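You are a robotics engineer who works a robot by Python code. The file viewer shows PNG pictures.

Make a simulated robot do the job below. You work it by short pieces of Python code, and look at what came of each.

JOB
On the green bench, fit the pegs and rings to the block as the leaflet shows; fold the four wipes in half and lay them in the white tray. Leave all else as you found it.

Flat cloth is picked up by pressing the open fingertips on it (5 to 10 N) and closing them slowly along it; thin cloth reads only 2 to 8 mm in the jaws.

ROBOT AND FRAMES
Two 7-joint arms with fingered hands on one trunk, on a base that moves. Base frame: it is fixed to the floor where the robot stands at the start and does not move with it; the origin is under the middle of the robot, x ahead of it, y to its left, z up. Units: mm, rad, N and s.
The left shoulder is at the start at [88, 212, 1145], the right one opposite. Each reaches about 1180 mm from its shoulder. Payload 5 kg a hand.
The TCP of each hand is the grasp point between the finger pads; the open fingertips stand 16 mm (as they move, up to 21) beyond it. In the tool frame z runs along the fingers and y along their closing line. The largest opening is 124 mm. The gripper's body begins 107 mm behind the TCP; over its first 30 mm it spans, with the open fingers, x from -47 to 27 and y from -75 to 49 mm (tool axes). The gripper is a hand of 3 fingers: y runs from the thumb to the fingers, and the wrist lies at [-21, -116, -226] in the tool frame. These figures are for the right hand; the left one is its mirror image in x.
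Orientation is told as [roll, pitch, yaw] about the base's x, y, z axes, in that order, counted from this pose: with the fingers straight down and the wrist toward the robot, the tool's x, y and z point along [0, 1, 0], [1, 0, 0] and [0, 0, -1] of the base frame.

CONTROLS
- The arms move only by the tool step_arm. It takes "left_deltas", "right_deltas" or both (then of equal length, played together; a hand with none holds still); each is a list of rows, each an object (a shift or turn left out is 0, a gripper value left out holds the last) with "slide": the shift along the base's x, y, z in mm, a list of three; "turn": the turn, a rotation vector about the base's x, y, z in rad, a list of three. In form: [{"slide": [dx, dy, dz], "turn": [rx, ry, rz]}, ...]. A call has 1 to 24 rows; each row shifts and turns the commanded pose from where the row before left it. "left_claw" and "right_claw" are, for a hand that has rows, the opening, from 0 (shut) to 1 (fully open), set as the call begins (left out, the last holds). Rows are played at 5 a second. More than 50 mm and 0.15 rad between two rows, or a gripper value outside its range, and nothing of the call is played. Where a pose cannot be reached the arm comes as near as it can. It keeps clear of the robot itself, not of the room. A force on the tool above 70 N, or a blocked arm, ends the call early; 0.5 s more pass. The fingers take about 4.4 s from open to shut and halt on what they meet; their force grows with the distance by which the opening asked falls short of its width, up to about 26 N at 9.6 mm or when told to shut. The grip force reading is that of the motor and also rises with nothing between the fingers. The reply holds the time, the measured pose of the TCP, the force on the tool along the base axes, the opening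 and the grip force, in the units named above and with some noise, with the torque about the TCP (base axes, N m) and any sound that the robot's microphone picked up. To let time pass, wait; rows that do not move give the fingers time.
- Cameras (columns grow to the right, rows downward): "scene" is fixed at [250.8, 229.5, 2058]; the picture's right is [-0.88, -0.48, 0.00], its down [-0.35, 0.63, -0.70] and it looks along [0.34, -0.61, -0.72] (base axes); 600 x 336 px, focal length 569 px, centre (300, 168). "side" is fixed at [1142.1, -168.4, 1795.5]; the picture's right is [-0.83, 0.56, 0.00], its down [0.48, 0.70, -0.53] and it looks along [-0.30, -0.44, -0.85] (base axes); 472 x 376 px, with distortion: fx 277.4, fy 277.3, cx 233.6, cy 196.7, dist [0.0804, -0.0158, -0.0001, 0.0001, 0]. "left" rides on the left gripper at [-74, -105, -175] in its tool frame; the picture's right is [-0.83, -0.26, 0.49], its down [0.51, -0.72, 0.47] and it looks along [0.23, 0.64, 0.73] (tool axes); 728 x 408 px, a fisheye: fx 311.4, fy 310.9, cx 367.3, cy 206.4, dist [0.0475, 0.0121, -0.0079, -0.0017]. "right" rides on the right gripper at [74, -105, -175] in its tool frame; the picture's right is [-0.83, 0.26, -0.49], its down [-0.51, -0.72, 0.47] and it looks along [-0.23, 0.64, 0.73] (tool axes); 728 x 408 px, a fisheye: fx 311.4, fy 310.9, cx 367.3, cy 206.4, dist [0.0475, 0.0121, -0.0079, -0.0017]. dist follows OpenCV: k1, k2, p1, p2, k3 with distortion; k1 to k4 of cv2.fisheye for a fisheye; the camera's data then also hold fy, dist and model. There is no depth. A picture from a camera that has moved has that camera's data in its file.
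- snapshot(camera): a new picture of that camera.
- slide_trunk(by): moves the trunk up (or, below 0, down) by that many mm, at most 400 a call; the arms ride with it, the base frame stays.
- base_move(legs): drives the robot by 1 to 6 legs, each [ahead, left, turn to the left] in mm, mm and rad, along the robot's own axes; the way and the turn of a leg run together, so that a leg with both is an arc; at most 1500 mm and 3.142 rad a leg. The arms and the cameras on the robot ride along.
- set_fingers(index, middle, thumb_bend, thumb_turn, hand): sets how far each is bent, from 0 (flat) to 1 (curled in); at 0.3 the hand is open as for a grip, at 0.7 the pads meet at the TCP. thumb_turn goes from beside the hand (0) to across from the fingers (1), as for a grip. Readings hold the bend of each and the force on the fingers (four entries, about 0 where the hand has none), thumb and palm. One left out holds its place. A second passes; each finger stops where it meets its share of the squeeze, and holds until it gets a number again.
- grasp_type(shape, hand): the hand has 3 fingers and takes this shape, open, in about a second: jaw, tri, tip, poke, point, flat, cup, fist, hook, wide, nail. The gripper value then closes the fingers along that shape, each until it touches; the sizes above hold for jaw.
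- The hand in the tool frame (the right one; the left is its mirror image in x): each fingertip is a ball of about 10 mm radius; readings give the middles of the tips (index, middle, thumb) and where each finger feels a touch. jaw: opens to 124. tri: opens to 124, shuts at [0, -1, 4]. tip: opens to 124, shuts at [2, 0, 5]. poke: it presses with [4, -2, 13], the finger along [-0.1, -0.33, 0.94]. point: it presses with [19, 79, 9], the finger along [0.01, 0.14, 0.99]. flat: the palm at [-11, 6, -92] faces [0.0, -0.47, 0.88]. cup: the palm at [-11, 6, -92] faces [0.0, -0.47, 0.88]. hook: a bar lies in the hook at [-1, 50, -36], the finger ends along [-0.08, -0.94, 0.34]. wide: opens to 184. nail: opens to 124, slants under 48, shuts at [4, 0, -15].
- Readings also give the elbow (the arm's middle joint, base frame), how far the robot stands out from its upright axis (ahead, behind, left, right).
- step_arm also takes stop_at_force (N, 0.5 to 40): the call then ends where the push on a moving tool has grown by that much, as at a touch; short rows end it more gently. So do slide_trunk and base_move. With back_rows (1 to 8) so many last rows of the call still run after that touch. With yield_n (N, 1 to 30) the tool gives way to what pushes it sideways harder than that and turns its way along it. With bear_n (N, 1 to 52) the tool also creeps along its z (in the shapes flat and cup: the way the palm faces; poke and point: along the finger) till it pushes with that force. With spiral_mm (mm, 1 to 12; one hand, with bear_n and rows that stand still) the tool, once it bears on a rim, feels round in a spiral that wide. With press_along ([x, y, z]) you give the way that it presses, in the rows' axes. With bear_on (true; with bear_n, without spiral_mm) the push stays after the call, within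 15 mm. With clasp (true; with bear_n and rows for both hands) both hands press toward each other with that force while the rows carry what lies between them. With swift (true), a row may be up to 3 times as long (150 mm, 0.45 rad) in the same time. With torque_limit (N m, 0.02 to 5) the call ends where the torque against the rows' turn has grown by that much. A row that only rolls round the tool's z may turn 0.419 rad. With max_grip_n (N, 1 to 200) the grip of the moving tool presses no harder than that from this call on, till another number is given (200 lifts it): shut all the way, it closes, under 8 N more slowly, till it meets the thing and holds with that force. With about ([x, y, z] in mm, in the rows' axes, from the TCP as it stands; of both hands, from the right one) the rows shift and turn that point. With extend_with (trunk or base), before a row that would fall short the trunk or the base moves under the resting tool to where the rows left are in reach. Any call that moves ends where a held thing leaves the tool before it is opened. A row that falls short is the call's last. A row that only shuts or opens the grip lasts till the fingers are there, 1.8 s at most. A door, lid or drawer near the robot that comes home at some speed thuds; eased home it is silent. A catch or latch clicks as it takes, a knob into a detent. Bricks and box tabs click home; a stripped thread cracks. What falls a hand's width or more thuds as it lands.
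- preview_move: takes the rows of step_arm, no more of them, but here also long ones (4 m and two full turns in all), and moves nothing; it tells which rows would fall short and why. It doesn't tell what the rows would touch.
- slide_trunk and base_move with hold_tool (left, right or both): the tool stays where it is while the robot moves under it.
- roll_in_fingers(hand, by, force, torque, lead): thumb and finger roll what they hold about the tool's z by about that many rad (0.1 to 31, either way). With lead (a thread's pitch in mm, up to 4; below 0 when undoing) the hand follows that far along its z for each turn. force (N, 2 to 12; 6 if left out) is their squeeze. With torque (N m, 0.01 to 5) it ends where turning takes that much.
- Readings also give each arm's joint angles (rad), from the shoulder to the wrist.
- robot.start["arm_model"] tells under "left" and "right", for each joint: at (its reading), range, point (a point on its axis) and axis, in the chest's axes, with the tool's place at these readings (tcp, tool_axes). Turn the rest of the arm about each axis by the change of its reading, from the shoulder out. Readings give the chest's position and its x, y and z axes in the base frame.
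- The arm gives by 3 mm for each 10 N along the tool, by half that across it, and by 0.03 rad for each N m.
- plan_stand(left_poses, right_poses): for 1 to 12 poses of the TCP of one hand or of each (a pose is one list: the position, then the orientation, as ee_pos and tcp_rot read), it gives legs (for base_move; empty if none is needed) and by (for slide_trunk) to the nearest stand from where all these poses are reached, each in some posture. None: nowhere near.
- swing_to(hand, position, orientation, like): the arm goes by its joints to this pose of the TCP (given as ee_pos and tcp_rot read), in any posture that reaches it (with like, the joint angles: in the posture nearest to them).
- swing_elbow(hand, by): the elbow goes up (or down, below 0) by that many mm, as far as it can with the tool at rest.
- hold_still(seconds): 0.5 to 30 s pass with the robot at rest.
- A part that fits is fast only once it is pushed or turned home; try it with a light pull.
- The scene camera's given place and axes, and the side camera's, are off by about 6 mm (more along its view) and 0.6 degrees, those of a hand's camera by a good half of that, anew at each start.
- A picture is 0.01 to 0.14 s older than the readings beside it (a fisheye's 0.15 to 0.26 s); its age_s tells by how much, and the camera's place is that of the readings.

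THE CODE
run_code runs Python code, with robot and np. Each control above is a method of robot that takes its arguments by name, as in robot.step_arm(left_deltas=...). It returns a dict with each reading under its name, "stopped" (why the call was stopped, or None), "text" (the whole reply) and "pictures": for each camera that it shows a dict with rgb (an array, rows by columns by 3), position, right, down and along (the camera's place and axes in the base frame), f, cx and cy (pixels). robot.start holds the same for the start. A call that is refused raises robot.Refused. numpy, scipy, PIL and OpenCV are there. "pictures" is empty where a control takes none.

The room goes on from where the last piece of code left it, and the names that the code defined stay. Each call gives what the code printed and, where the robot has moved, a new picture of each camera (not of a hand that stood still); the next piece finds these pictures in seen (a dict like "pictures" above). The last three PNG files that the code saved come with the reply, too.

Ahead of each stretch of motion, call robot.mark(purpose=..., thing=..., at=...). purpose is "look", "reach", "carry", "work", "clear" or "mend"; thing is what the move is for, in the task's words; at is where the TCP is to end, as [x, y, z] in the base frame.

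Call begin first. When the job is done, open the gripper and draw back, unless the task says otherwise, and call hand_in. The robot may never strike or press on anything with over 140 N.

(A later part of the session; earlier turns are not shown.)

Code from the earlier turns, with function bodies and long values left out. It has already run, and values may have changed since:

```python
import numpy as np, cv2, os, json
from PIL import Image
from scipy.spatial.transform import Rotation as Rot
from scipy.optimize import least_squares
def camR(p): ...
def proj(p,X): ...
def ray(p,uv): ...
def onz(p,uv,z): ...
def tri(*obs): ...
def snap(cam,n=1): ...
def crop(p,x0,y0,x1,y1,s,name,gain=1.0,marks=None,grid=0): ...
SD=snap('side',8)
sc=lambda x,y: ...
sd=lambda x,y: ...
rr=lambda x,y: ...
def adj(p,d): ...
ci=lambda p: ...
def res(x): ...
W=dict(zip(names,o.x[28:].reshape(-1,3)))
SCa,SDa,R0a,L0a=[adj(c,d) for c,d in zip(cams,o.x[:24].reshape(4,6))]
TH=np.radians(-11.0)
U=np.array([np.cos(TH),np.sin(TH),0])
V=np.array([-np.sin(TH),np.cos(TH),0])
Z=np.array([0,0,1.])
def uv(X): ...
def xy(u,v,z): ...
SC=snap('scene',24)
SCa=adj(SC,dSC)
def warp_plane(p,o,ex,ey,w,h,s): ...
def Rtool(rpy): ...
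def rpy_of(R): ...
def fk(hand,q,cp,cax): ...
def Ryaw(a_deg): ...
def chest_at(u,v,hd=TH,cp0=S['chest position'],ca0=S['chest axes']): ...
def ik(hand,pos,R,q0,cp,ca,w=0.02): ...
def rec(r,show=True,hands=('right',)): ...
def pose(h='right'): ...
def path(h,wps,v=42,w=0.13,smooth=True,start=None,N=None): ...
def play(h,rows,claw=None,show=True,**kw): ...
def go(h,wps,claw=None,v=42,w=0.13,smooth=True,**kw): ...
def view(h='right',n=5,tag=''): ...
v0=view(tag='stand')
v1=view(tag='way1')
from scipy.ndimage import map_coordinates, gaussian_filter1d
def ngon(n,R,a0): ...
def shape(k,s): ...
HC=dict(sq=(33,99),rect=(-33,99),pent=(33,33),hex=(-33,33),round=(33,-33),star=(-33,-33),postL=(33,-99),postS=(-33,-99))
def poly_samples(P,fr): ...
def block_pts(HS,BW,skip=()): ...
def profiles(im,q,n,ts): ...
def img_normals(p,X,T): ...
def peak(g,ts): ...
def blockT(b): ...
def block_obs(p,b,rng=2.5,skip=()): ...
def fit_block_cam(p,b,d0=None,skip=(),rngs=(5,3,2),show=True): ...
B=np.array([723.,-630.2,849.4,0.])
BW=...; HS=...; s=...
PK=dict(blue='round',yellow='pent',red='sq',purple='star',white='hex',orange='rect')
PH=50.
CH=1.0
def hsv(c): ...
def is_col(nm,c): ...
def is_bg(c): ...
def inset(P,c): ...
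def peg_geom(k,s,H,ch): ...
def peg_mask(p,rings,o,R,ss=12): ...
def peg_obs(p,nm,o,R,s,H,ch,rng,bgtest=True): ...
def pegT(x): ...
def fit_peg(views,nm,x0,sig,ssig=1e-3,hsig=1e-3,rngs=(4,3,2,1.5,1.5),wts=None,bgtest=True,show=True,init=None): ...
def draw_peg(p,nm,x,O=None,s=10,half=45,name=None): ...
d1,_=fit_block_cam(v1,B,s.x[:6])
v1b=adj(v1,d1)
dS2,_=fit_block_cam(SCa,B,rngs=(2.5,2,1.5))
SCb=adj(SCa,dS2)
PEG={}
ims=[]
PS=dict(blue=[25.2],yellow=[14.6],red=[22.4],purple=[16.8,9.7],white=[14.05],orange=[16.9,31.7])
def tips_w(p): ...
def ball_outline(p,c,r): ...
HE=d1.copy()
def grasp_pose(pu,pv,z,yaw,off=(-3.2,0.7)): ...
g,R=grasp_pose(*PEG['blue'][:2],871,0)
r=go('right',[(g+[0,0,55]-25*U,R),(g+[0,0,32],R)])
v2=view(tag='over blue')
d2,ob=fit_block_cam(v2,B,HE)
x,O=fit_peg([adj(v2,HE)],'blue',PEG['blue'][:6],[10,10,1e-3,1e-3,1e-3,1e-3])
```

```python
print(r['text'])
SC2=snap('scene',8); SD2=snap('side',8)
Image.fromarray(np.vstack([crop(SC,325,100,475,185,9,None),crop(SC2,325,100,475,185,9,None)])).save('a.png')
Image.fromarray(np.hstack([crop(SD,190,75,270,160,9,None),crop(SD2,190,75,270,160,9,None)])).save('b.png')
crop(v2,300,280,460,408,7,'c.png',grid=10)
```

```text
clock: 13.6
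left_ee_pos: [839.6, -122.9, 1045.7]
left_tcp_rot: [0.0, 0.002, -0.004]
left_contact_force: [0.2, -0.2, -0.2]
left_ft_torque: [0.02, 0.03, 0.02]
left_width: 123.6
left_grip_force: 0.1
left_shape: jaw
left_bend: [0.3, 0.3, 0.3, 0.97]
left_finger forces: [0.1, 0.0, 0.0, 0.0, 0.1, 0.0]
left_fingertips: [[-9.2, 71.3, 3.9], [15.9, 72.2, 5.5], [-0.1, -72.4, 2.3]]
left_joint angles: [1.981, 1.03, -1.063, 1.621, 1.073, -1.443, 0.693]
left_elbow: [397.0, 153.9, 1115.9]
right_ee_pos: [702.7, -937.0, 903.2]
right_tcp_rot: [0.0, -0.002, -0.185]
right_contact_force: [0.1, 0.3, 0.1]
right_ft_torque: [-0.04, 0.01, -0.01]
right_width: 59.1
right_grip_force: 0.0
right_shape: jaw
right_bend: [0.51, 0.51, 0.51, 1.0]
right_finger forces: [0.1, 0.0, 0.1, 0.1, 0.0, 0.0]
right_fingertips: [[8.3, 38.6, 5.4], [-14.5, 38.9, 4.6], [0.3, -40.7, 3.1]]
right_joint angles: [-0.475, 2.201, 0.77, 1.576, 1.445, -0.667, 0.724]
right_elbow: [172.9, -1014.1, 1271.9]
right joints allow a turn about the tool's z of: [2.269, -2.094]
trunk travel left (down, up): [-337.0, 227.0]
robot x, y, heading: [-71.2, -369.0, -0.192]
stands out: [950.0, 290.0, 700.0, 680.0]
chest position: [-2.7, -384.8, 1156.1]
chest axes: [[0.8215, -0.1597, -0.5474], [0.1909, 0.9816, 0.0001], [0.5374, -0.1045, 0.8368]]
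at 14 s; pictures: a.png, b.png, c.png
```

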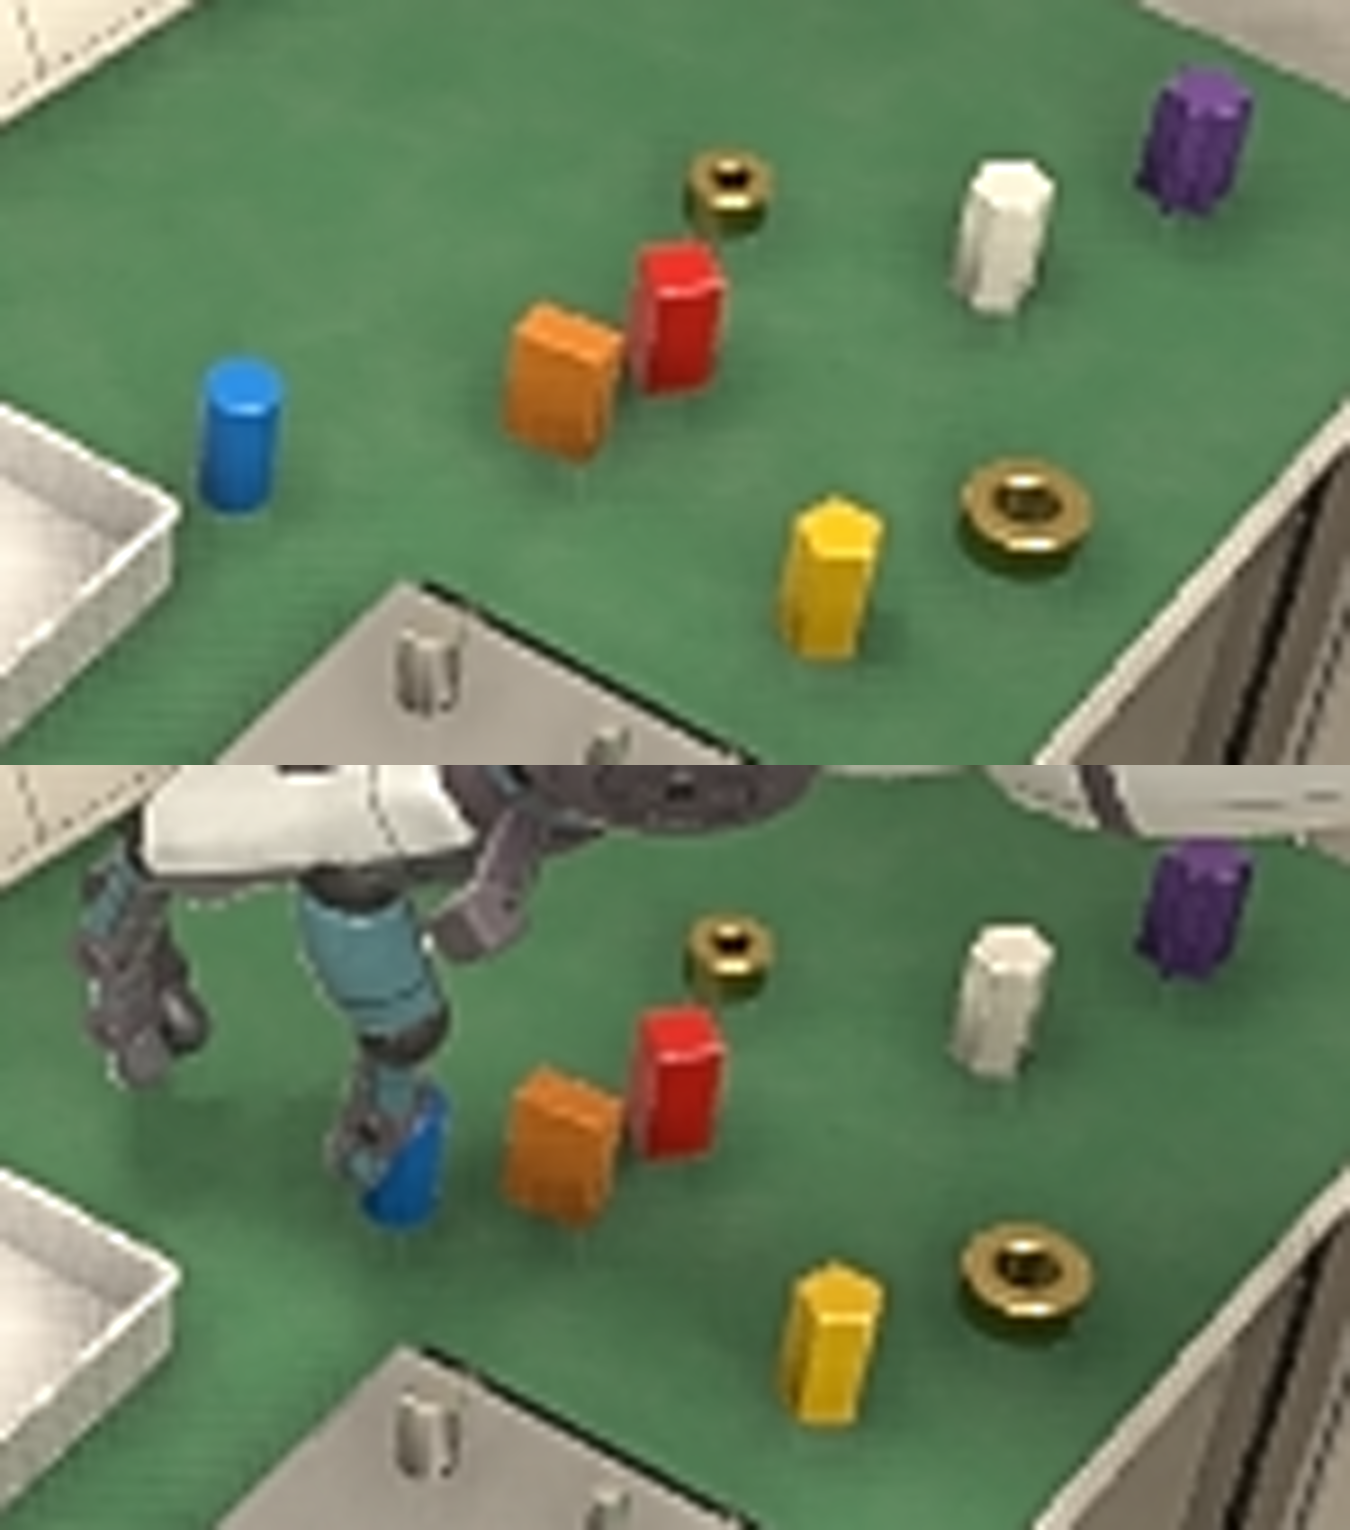

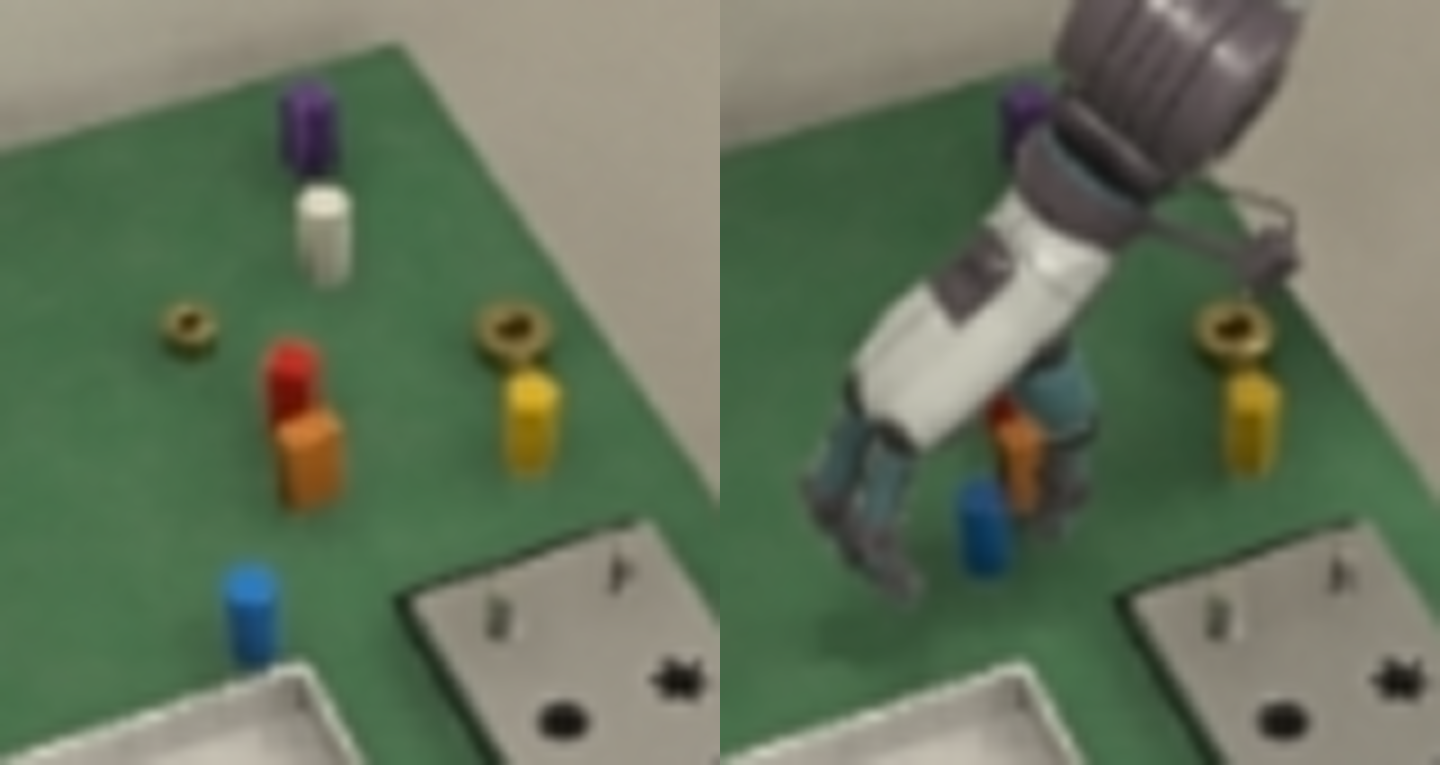

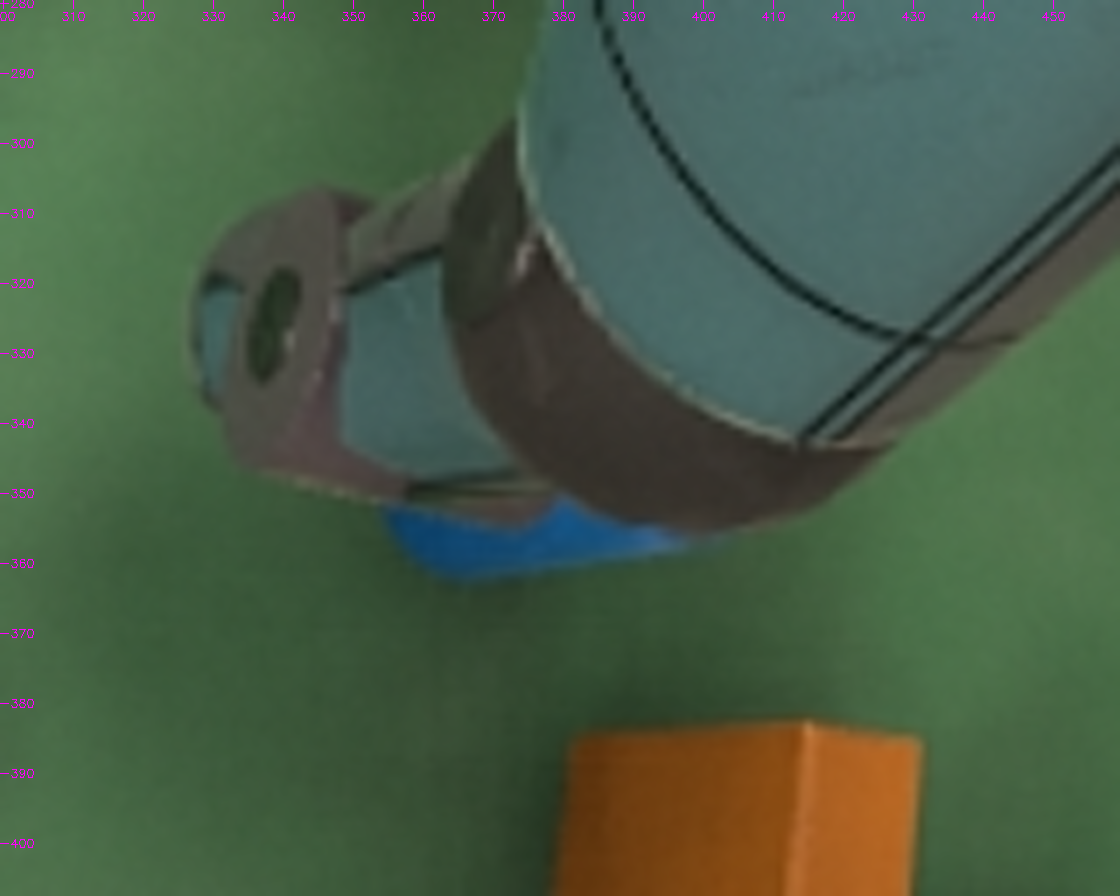

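```python
# refit fixed cameras in the block frame with the measured pegs as well
def cal_fixed(p,d0,use=('yellow','red','purple','white','orange','blue')):
    d=np.array(d0,float); o,R=blockT(B); X,T,L=block_pts(HS,BW); Xw=X@R.T+o
    for it in range(4):
        q=adj(p,d); ok,qo,n,L=block_obs(q,B,2); A=[(Xw[ok],qo[ok],n[ok])]
        for nm in use:
            oo,RR=pegT(PEG[nm]); k,qq,nn=peg_obs(q,nm,oo,RR,PS[nm],PH,CH,2.5 if it<2 else 1.5); XX,_,_=peg_geom(PK[nm],PS[nm],PH,CH); A.append(((XX@RR.T+oo)[k],qq[k],nn[k]))
        XA,QA,NA=[np.concatenate(a) for a in zip(*A)]
        f=lambda d:np.r_[((proj(adj(p,d),XA)-QA)*NA).sum(1)/.6,d[:3]/np.array([4,4,7]),d[3:]/.008]
        s=least_squares(f,d,loss='soft_l1',x_scale=[1,1,1,.003,.003,.003]); d=s.x
    print(d,len(XA),np.std(s.fun[:-6])*.6); return d
def d_between(p,q):
    R=camR(p); return np.r_[R@(np.array(q['position'])-p['position']),Rot.from_matrix(camR(q)@R.T).as_rotvec()]
dSC=cal_fixed(SC,d_between(SC,SCb))
dtmp,_=fit_block_cam(SDa,B,rngs=(2.5,2,1.5)); dSD=cal_fixed(SD,d_between(SD,adj(SDa,dtmp)))
print(uv(onz(adj(SC2,dSC),(325+400/9-.5,100+(1200-765)/9-.5),826)),uv(onz(adj(SD2,dSD),(190+(985-720)/9-.5,75+500/9-.5),876)))
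vs=[adj(SC2,dSC),adj(SD2,dSD),adj(v2,HE)]
x,O=fit_peg(vs,'blue',[833,-835,825.8,0,0,0],[10,10,1e-3,1e-3,1e-3,1e-3],rngs=(5,4,3,2,1.5))
xo,Oo=fit_peg([adj(v2,HE)],'orange',PEG['orange'][:6],[10,10,1e-3,5,1e-3,1e-3])
Image.fromarray(np.hstack([draw_peg(p,'blue',x,o,s=s_,half=h_) for p,o,s_,h_ in zip(vs,O,(20,20,8),(14,14,35))])).save('a.png')
```

```text
[-10.23    5.602  17.444   0.002  -0.014  -0.007] 717 0.2529099469374129
blockfit n 241 rms px 0.16693992311750705 d [15.005 15.332  2.874] [-11.988  16.534  -2.775]
[ 5.518  2.135 -6.203 -0.002  0.005 -0.016] 682 0.2360456677007026
[[ 841.357 -846.955  826.   ]] [[ 840.729 -839.661  876.   ]]
blue [ 842.02 -842.73  825.8     0.     -0.      0.     25.2    50.  ] sd [0.07 0.15 0.   0.   0.   0.   0.   0.  ] n [63, 118, 24] rms 0.35
orange [ 800.69 -874.09  825.8   100.08   -0.      0.     16.9    31.7    50.  ] sd [0.06 0.07 0.   0.46 0.   0.   0.   0.   0.  ] n [37] rms 0.24
at 14 s; pictures: a.png
```

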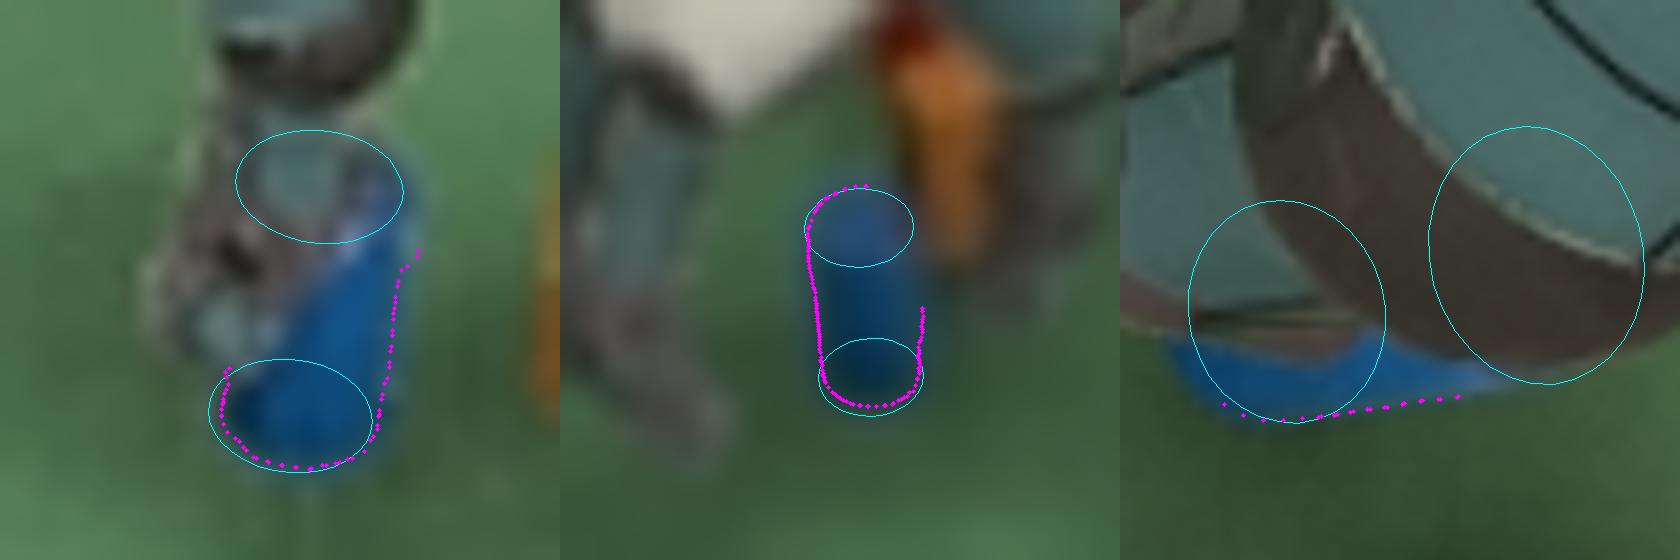

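```python
PEG['blue'][:2]=[841.5,-845]
g,R=grasp_pose(841.5,-839,871,0)
robot.mark(purpose='reach',thing='blue peg',at=list(g))
r=go('right',[(g+[0,0,32],R)],v=30)
v3=view(tag='over blue2'); d3,ob=fit_block_cam(v3,B,d2)
x,O=fit_peg([adj(v3,HE)],'blue',[841.5,-839,825.8,0,0,0],[10,10,1e-3,1e-3,1e-3,1e-3],rngs=(6,4,3,2,1.5))
x_,O_=fit_peg([adj(v3,HE)],'blue',x[:6],[10,10,10,1e-3,1e-3,1e-3])
xo,Oo=fit_peg([adj(v3,HE)],'orange',xo[:6],[10,10,1e-3,5,1e-3,1e-3])
draw_peg(adj(v3,HE),'blue',x,O[0],name='a.png',half=60,s=8)
```

```text
t 15.3 stopped None
  right uvz [ 841.3 -835.9  903.1] rpy [ 0.  -0.3 -0.1] F [-0.3, -0.1, -0.3] w 59.1 g 0.0 elb [ 324. -991. 1262.]
blockfit n 76 rms px 0.16039093912746813 d [7.199 2.483 4.688] [ 6.056 -1.786  2.524]
blue [ 841.49 -839.83  825.8    -0.     -0.     -0.     25.2    50.  ] sd [0.05 0.04 0.   0.   0.   0.   0.   0.  ] n [63] rms 0.16
blue [ 841.45 -839.82  825.87   -0.     -0.     -0.     25.2    50.  ] sd [0.2  0.13 0.39 0.   0.   0.   0.   0.  ] n [61] rms 0.17
orange [ 801.33 -874.78  825.8    98.46   -0.      0.     16.9    31.7    50.  ] sd [0.1  0.15 0.   0.82 0.   0.   0.   0.   0.  ] n [14] rms 0.13
at 15 s; pictures: scene, right, side, a.png
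```

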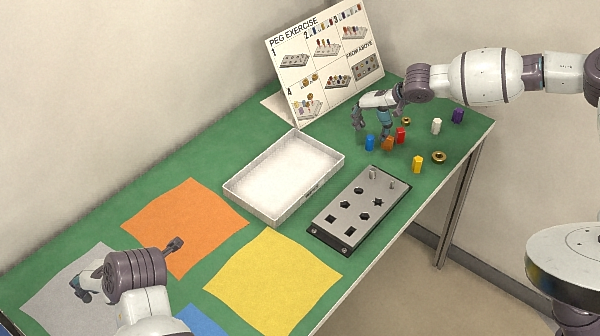

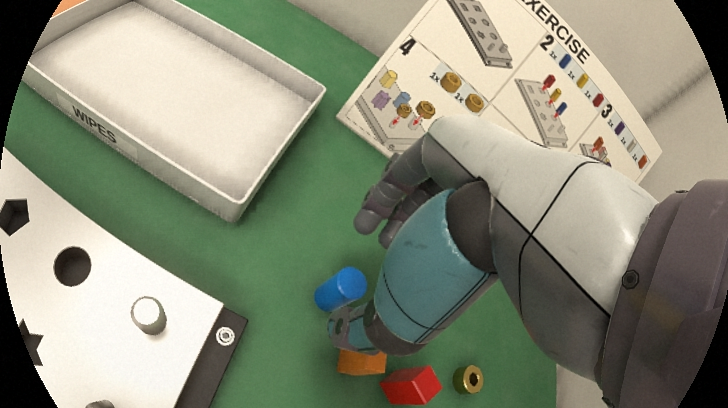

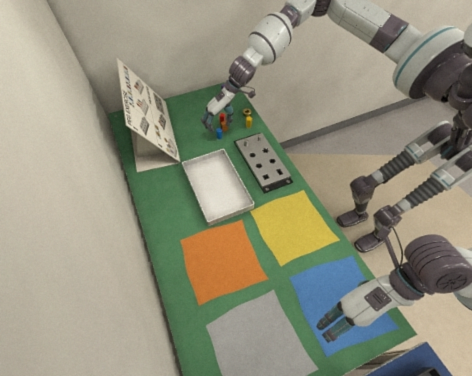

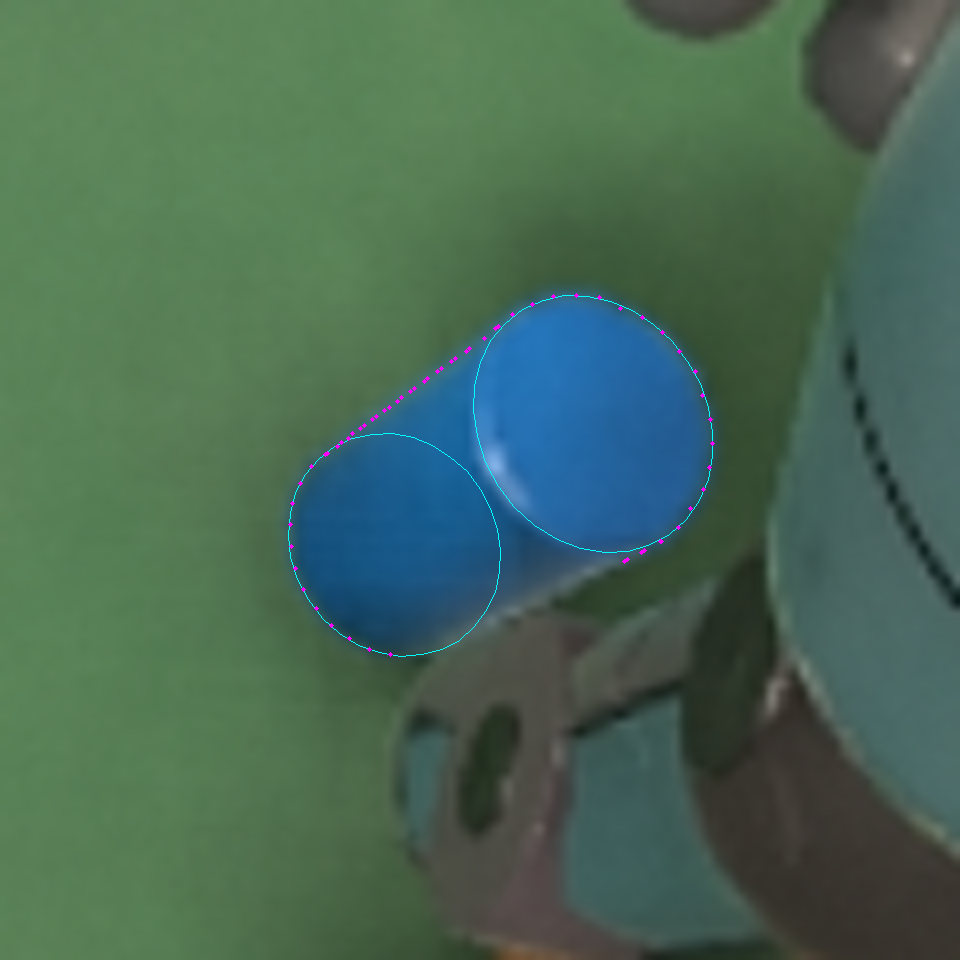

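```python
g,R=grasp_pose(x[0],x[1],871,0)
robot.mark(purpose='reach',thing='blue peg',at=list(g))
r=go('right',[(g,R)],v=16,stop_at_force=5)
if not r['stopped']:
    r=play('right',[{}]*2,claw=0.0,max_grip_n=18)
    print(r['text'])
v4=view(tag='blue grasp')
xg,O=fit_peg([adj(v4,HE)],'blue',x[:6],[5,5,1e-3,1e-3,3,3],rngs=(5,4,3,2,1.5))
draw_peg(adj(v4,HE),'blue',xg,O[0],name='a.png',half=60,s=8)
```

```text
t 17.1 stopped None
  right uvz [ 840.4 -836.4  870.2] rpy [ 0.2  0.1 -0.1] F [0.1, 0.1, -0.1] w 59.1 g 0.0 elb [ 331. -990. 1250.]
t 20.1 stopped None
  right uvz [ 840.4 -836.5  870.1] rpy [ 0.2  0.1 -0.1] F [-0.3, 0.1, 0.0] w 17.4 g 12.9 elb [ 331. -990. 1250.]
clock: 20.1
left_ee_pos: [839.6, -122.7, 1045.5]
left_tcp_rot: [0.0, 0.002, -0.004]
left_contact_force: [0.3, -0.2, 0.1]
left_mean force: [0.31, -0.24, 0.12]
left_ft_torque: [0.03, 0.06, 0.0]
left_width: 123.6
left_grip_force: 0.1
left_shape: jaw
left_bend: [0.3, 0.3, 0.3, 0.97]
left_finger forces: [0.0, 0.0, 0.0, 0.0, 0.0, 0.1]
left_fingertips: [[-9.2, 71.3, 3.9], [15.9, 72.2, 5.5], [-0.1, -72.4, 2.3]]
left_joint angles: [1.981, 1.03, -1.063, 1.621, 1.075, -1.443, 0.693]
left_elbow: [397.0, 153.9, 1115.9]
right_ee_pos: [665.3, -981.5, 870.1]
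right_tcp_rot: [0.003, 0.002, -0.194]
right_contact_force: [-0.3, 0.1, 0.0]
right_mean force: [0.04, 0.02, 0.08]
right_ft_torque: [-0.02, -0.03, -0.02]
right_width: 17.4
right_grip_force: 12.9
right_shape: jaw
right_bend: [0.69, 0.65, 0.63, 1.0]
right_finger forces: [5.0, 4.5, 0.0, 0.1, 9.9, 0.1]
right_fingertips: [[9.2, 13.6, 3.8], [-15.3, 16.7, 4.6], [1.2, -21.3, 3.0]]
right_touch: [[2.8, 7.9, 5.5], [-11.3, 10.5, 5.2], [-1.5, -13.7, 2.7]]
right_joint angles: [-0.483, 2.103, 0.742, 1.6, 1.415, -0.63, 0.675]
right_elbow: [136.1, -1035.1, 1250.2]
right joints allow a turn about the tool's z of: [2.618, -2.443]
trunk travel left (down, up): [-337.0, 227.0]
robot x, y, heading: [-71.1, -369.0, -0.192]
stands out: [940.0, 290.0, 700.0, 700.0]
chest position: [-2.5, -384.7, 1155.9]
chest axes: [[0.8213, -0.1596, -0.5477], [0.1908, 0.9816, 0.0], [0.5376, -0.1045, 0.8367]]
blue [ 841.39 -839.85  825.8    -0.     -0.36   -5.66   25.2    50.  ] sd [0.12 0.09 0.   0.   0.47 0.39 0.   0.  ] n [21] rms 0.1
at 20 s; pictures: scene, right, side, a.png
```

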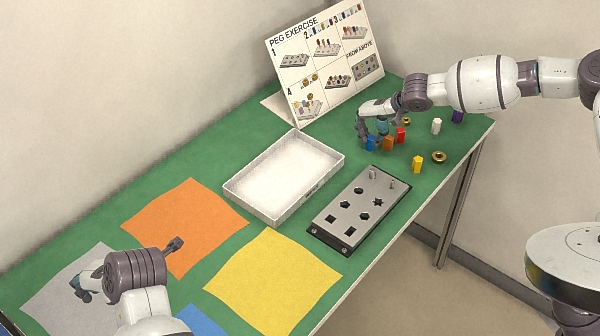

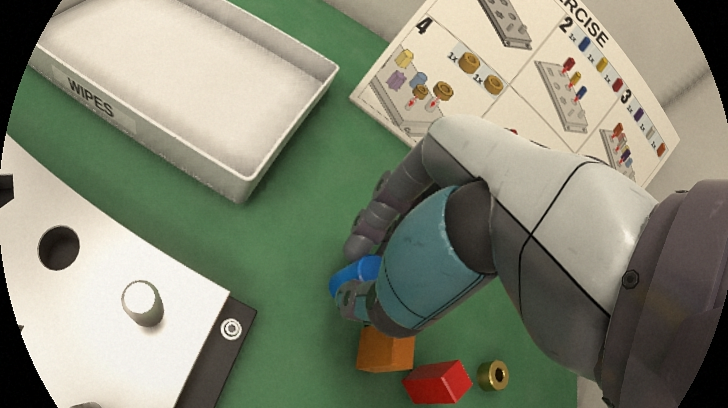

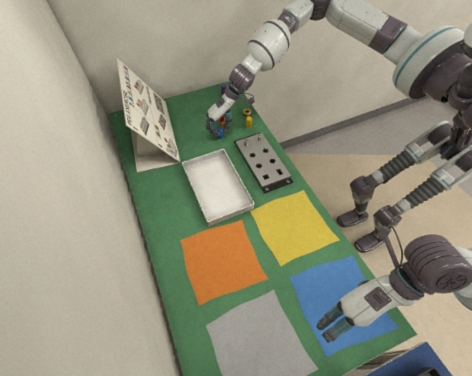

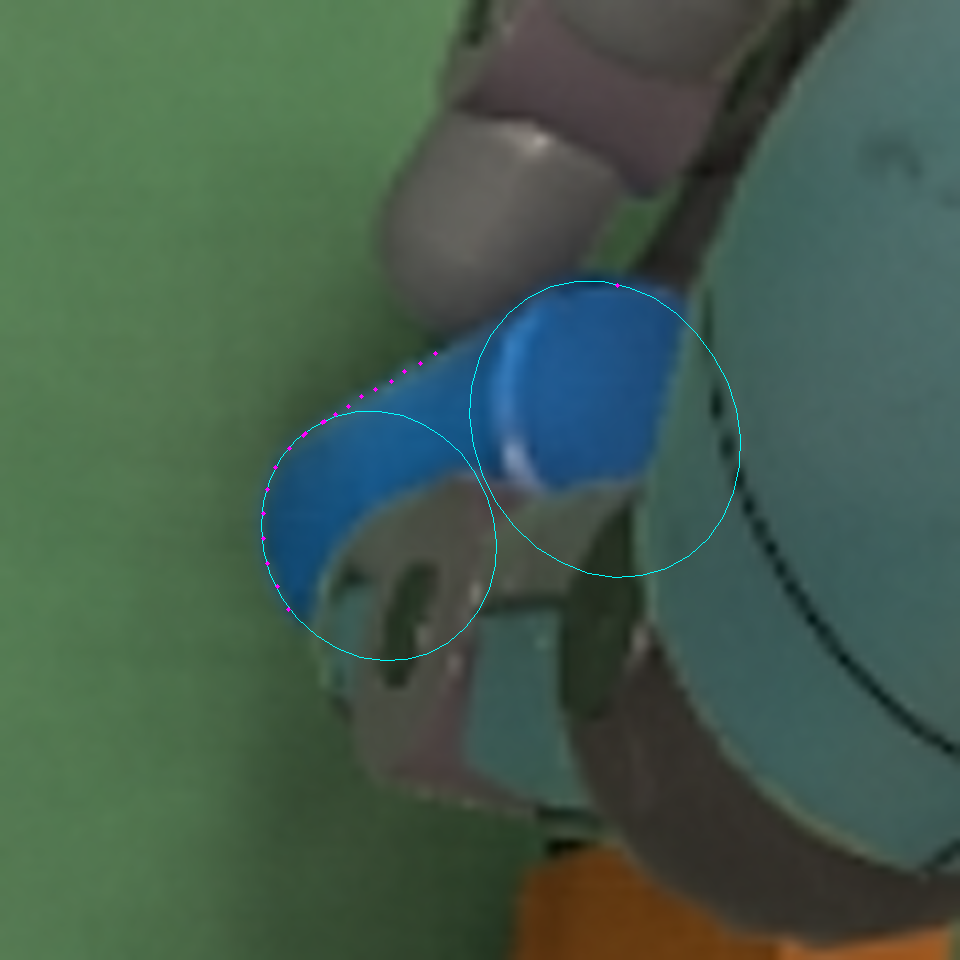

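```python
def hole(k): o,R=blockT(B); return o+R@np.r_[HC[k],0]
p0,R=pose()
tg=hole('round')+xy(0,4,0)+[0,0,44.3+12]-R@np.array([-3.3,1,0])
robot.mark(purpose='carry',thing='blue peg',at=list(tg-[0,0,30]))
r=go('right',[(p0+[0,0,50],R,25),(p0+xy(-15,30,72),R),(tg+xy(8,-16,36),R),(tg,R,22)])
print(r['right_fingertips'],r['right_touch'],r['right_finger forces'])
v5=view(tag='blue over hole',n=8); d5,ob=fit_block_cam(v5,B,d3)
crop(v5,200,130,460,408,4,'a.png',marks=ob[1][ob[0]],grid=20)
```

```text
t 22.7 stopped None
  right uvz [ 754.5 -656.1  906. ] rpy [ 0.4  0.3 -0. ] F [0.0, -0.1, -0.2] w 15.6 g 12.3 elb [ 345. -967. 1294.]
[[8.0, 11.8, 4.9], [-15.3, 16.7, 4.6], [-0.1, -20.9, 2.4]] [[2.7, 7.5, 4.7], [-11.8, 11.0, 4.9], [-1.7, -13.3, 3.0]] [7.5, 7.4, 0.0, 0.0, 10.3, 0.0]
blockfit n 172 rms px 0.2408134949193962 d [7.035 0.296 5.222] [ 1.742 -1.538  0.817]
at 23 s; pictures: scene, right, side, a.png
```

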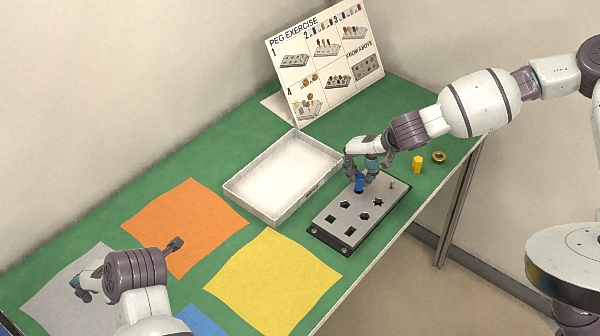

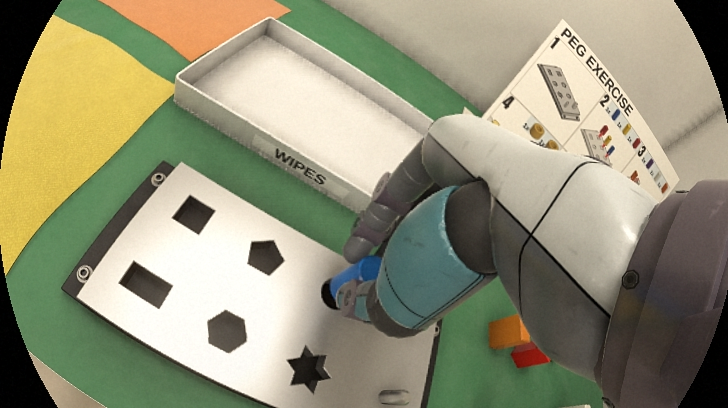

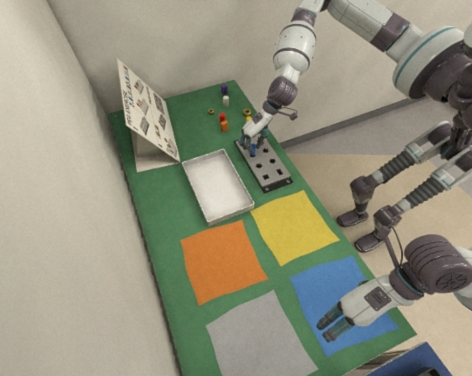

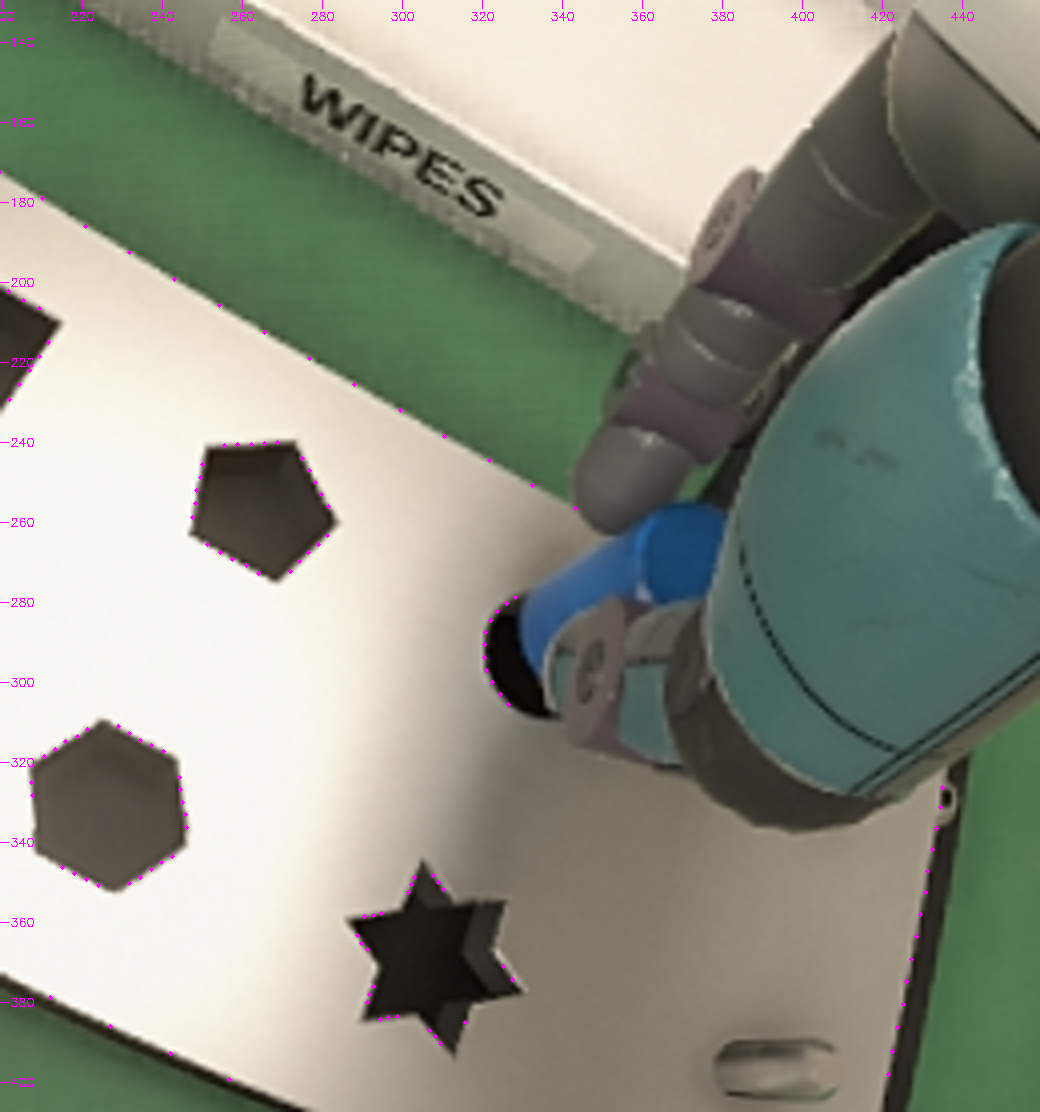

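```python
def inner_geom(k,s,H,ch):
    P=shape(k,s); Pm=inset(P,ch/2); fr={'round':[.5],'star':[.5]}.get(k,[.2,.35,.5,.65,.8])
    x,t=poly_samples(np.c_[Pm,0*P[:,0]+H-ch/2],fr); e=np.roll(P,-1,0)-P; fn=np.c_[e[:,1],-e[:,0],0*e[:,0]]/np.linalg.norm(e,axis=1)[:,None]
    X=[x];T=[t];N1=[np.concatenate([fn]*len(fr))];N2=[np.tile([0,0,1.],(len(x),1))]
    if k!='round':
        idx=np.arange(0,len(P),2 if k=='star' else 1)
        for z in np.linspace(.1,.9,9):
            X.append(np.c_[P[idx],0*idx+z*H]);T.append(np.tile([0,0,1.],(len(idx),1)));N1.append(fn[idx]);N2.append(np.roll(fn,1,0)[idx])
    return [np.concatenate(a) for a in (X,T,N1,N2)]
def inner_obs(p,nm,o,R,s,H,ch,rng):
    X,T,N1,N2=inner_geom(PK[nm],s,H,ch); Xw=X@R.T+o; vd=np.array(p['position'])-Xw; vd/=np.linalg.norm(vd,axis=1)[:,None]
    ok=(((N1@R.T)*vd).sum(1)>.15)&(((N2@R.T)*vd).sum(1)>.15)
    q,n=img_normals(p,Xw,T@R.T); ts=np.arange(-rng,rng+.01,.25); pr=profiles(p['rgb'],q,n,ts)
    e=profiles(p['rgb'],q,n,np.array([-rng-1,rng+1])); dv=e[:,1]-e[:,0]; mag=np.linalg.norm(dv,axis=1); dv/=mag[:,None]+1e-9
    g=np.gradient(gaussian_filter1d((pr*dv[:,None,:]).sum(-1),2,axis=1),axis=1)*4; d,gm,k=peak(g,ts)
    ok&=k&(mag>14)&is_col(nm,e[:,0])&is_col(nm,e[:,1])
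    return ok,q+n*d[:,None],n
def fit_held(views,nm,x0,sig,pri=None,rngs=(4,3,2,2,1.5,1.5),wts=None,win=.4,init=None,show=True,loose=2):
    xp=np.array(x0,float); sg=np.array(sig,float); x=xp.copy() if init is None else np.array(init,float); wts=wts or [1]*len(views); s_=PS[nm]
    X,T,_=peg_geom(PK[nm],s_,PH,CH); XI=inner_geom(PK[nm],s_,PH,CH)[0]
    for it,rng in enumerate(rngs):
        hand=[p.get('model')=='fisheye' for p in views]
        O=[peg_obs(p,nm,*pegT(x),s_,PH,CH,rng if h else 1.5,not(h and it>=len(rngs)-loose and nm!='white')) for p,h in zip(views,hand)]
        OI=[inner_obs(p,nm,*pegT(x),s_,PH,CH,max(rng,2)) if h else None for p,h in zip(views,hand)]
        def f(y):
            o,R=pegT(xp+y*sg); r=[]
            for p,(ok,qo,n),oi,w in zip(views,O,OI,wts):
                r.append(((proj(p,X[ok]@R.T+o)-qo[ok])*n[ok]).sum(1)/.3*w)
                if oi is not None and oi[0].any(): r.append(((proj(p,XI[oi[0]]@R.T+o)-oi[1][oi[0]])*oi[2][oi[0]]).sum(1)/.3*w*win)
            return np.concatenate(r)
        def g(y):
            r=f(y); c=1.5 if rng<=2 else 6.
            return np.r_[np.sign(r)*c*np.sqrt(np.log1p((r/c)**2)),y,pri(xp+y*sg) if pri else []]
        s=least_squares(g,(x-xp)/sg); x=xp+s.x*sg
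    sd=np.sqrt(np.diag(np.linalg.inv(s.jac.T@s.jac)))*sg
    if show: print(nm,x.round(2),'sd',sd.round(2),'n',[int(o[0].sum()) for o in O],[int(o[0].sum()) for o in OI if o is not None],'rms',round(float(np.sqrt(np.mean(f(s.x)**2))*.3),2))
    O=[o if oi is None else tuple(np.concatenate([a,b]) for a,b in zip(o,oi)) for o,oi in zip(O,OI)]
    return np.r_[x,s_,PH],O
def tool_in_B(p,d):
    # true tool pose in the block-anchored frame, from the block-fitted camera and the hand-eye estimate
    a=adj(p,HE); b=adj(p,d); M=camR(b).T@camR(a)
    return np.array(b['position'])+M@(p['tcp']-a['position']),M@Rtool(p['rpy'])
tB,RB=tool_in_B(v5,d5); print('tool in B',uv(tB),'told',uv(v5['tcp']))
SC3=snap('scene',8); SD3=snap('side',8)
vs=[adj(v5,d5),adj(SC3,dSC),adj(SD3,dSD)]
x0=np.r_[uv(tB+RB@np.array([-3.3,1,44.3])),0,0,0]
xh,O=fit_held(vs[:1],'blue',x0,[4,4,1,1e-3,6,6])
xh2,O2=fit_held(vs,'blue',x0,[4,4,1,1e-3,6,6],wts=[1,.4,.4],init=xh[:6])
Image.fromarray(np.hstack([draw_peg(p,'blue',xh2,o,s=s_,half=h_) for p,o,s_,h_ in zip(vs,O2,(8,20,20),(35,14,14))])).save('a.png')
draw_peg(vs[0],'blue',xh,O[0],s=12,half=40,name='b.png')
o,R=pegT(xh); print('axis at tip height, tool frame',(o+R[:,2]*40-tB)@RB,'bottom',(o-tB)@RB,'hole',uv(hole('round')))
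```

```text
tool in B [ 756.795 -658.766  908.357] told [ 754.451 -656.098  906.   ]
blue [ 755.99 -663.52  863.76    0.      0.63   -1.73] sd [0.74 0.64 0.96 0.   0.78 0.9 ] n [11] [3] rms 0.17
blue [ 754.96 -660.68  862.94   -0.      4.09   -0.17] sd [1.43 1.23 0.9  0.   1.39 1.72] n [9, 13, 0] [3] rms 0.17
axis at tip height, tool frame [-5.213 -1.994  4.601] bottom [-4.944 -0.625 44.577] hole [ 756.  -663.2  849.4]
at 23 s; pictures: a.png, b.png
```

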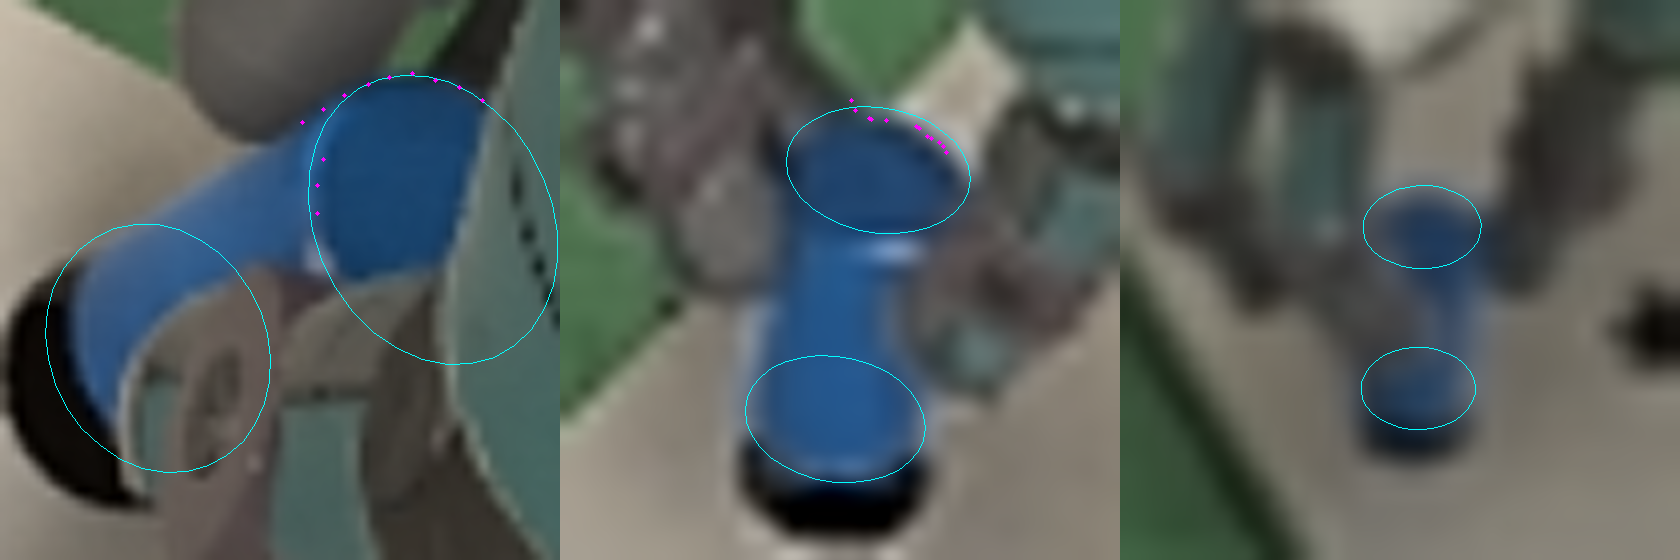

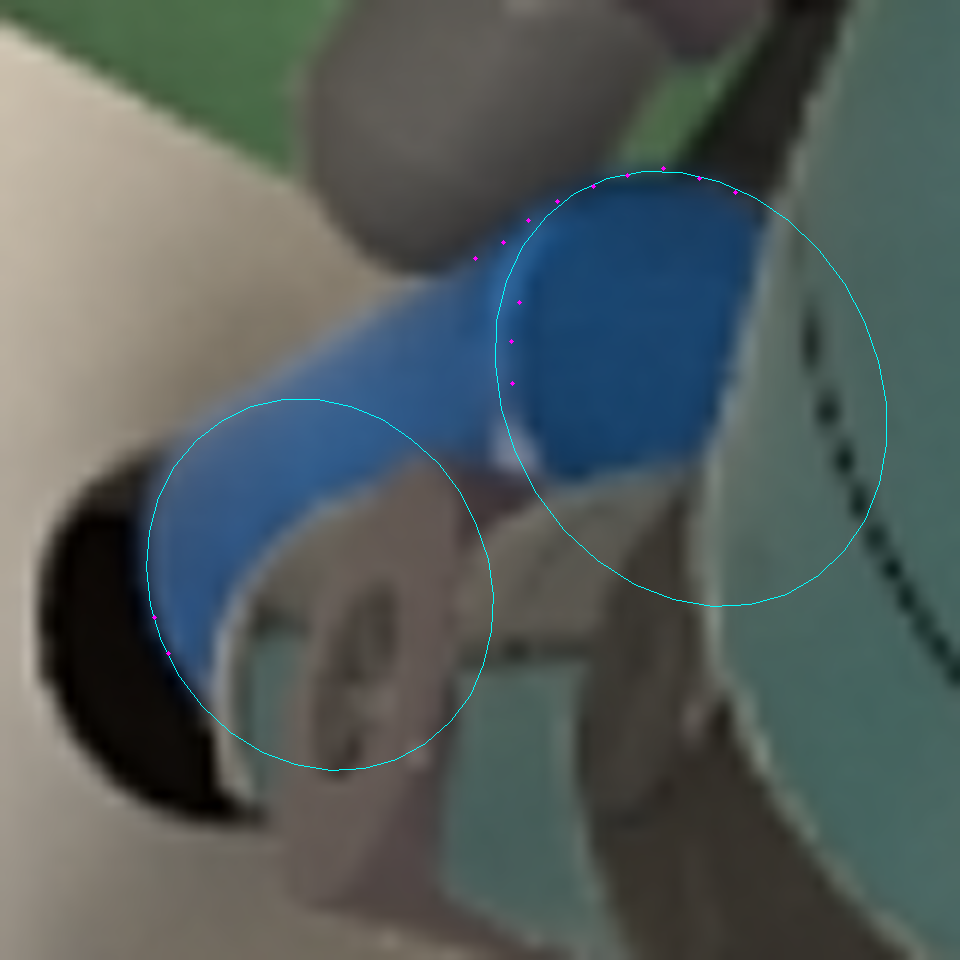

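```python
def is_col(nm,c):
    h,s,v=hsv(c).T
    if nm=='blue': return (h>198)&(h<232)&(s>.35)
    if nm=='yellow': return (h>34)&(h<62)&(s>.5)
    if nm=='red': return ((h<18)|(h>345))&(s>.42)
    if nm=='orange': return (h>14)&(h<40)&(s>.5)
    if nm=='purple': return (h>255)&(h<320)&(s>.27)
    if nm=='white': return (s<.28)&(v>.45)
    if nm=='brass': return (h>25)&(h<85)&(s>.4)
def is_bg(c):
    h,s,v=hsv(c).T
    return ((h>95)&(h<160)&(s>.2))|((s<.3)&(v>.47))|(v<.16)
xh,O=fit_held(vs[:1],'blue',x0,[4,4,1,1e-3,6,6])
xh2,O2=fit_held(vs,'blue',x0,[4,4,1,1e-3,6,6],wts=[1,.4,.4],init=xh[:6])
Image.fromarray(np.hstack([draw_peg(p,'blue',xh2,o,s=s_,half=h_) for p,o,s_,h_ in zip(vs,O2,(8,20,20),(35,14,14))])).save('a.png')
o,R=pegT(xh); print('axis at tip height, tool frame',(o+R[:,2]*40-tB)@RB,'bottom',(o-tB)@RB,'hole',uv(hole('round')))
```

```text
blue [ 756.19 -663.27  863.38   -0.      0.95   -1.91] sd [0.45 0.26 0.93 0.   0.27 0.38] n [29] [6] rms 0.28
blue [ 757.09 -663.83  860.95   -0.      1.26   -1.15] sd [0.32 0.19 0.61 0.   0.25 0.35] n [29, 49, 20] [5] rms 0.23
axis at tip height, tool frame [-5.192 -1.918  4.986] bottom [-4.698 -0.423 44.955] hole [ 756.  -663.2  849.4]
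at 23 s; pictures: a.png
```

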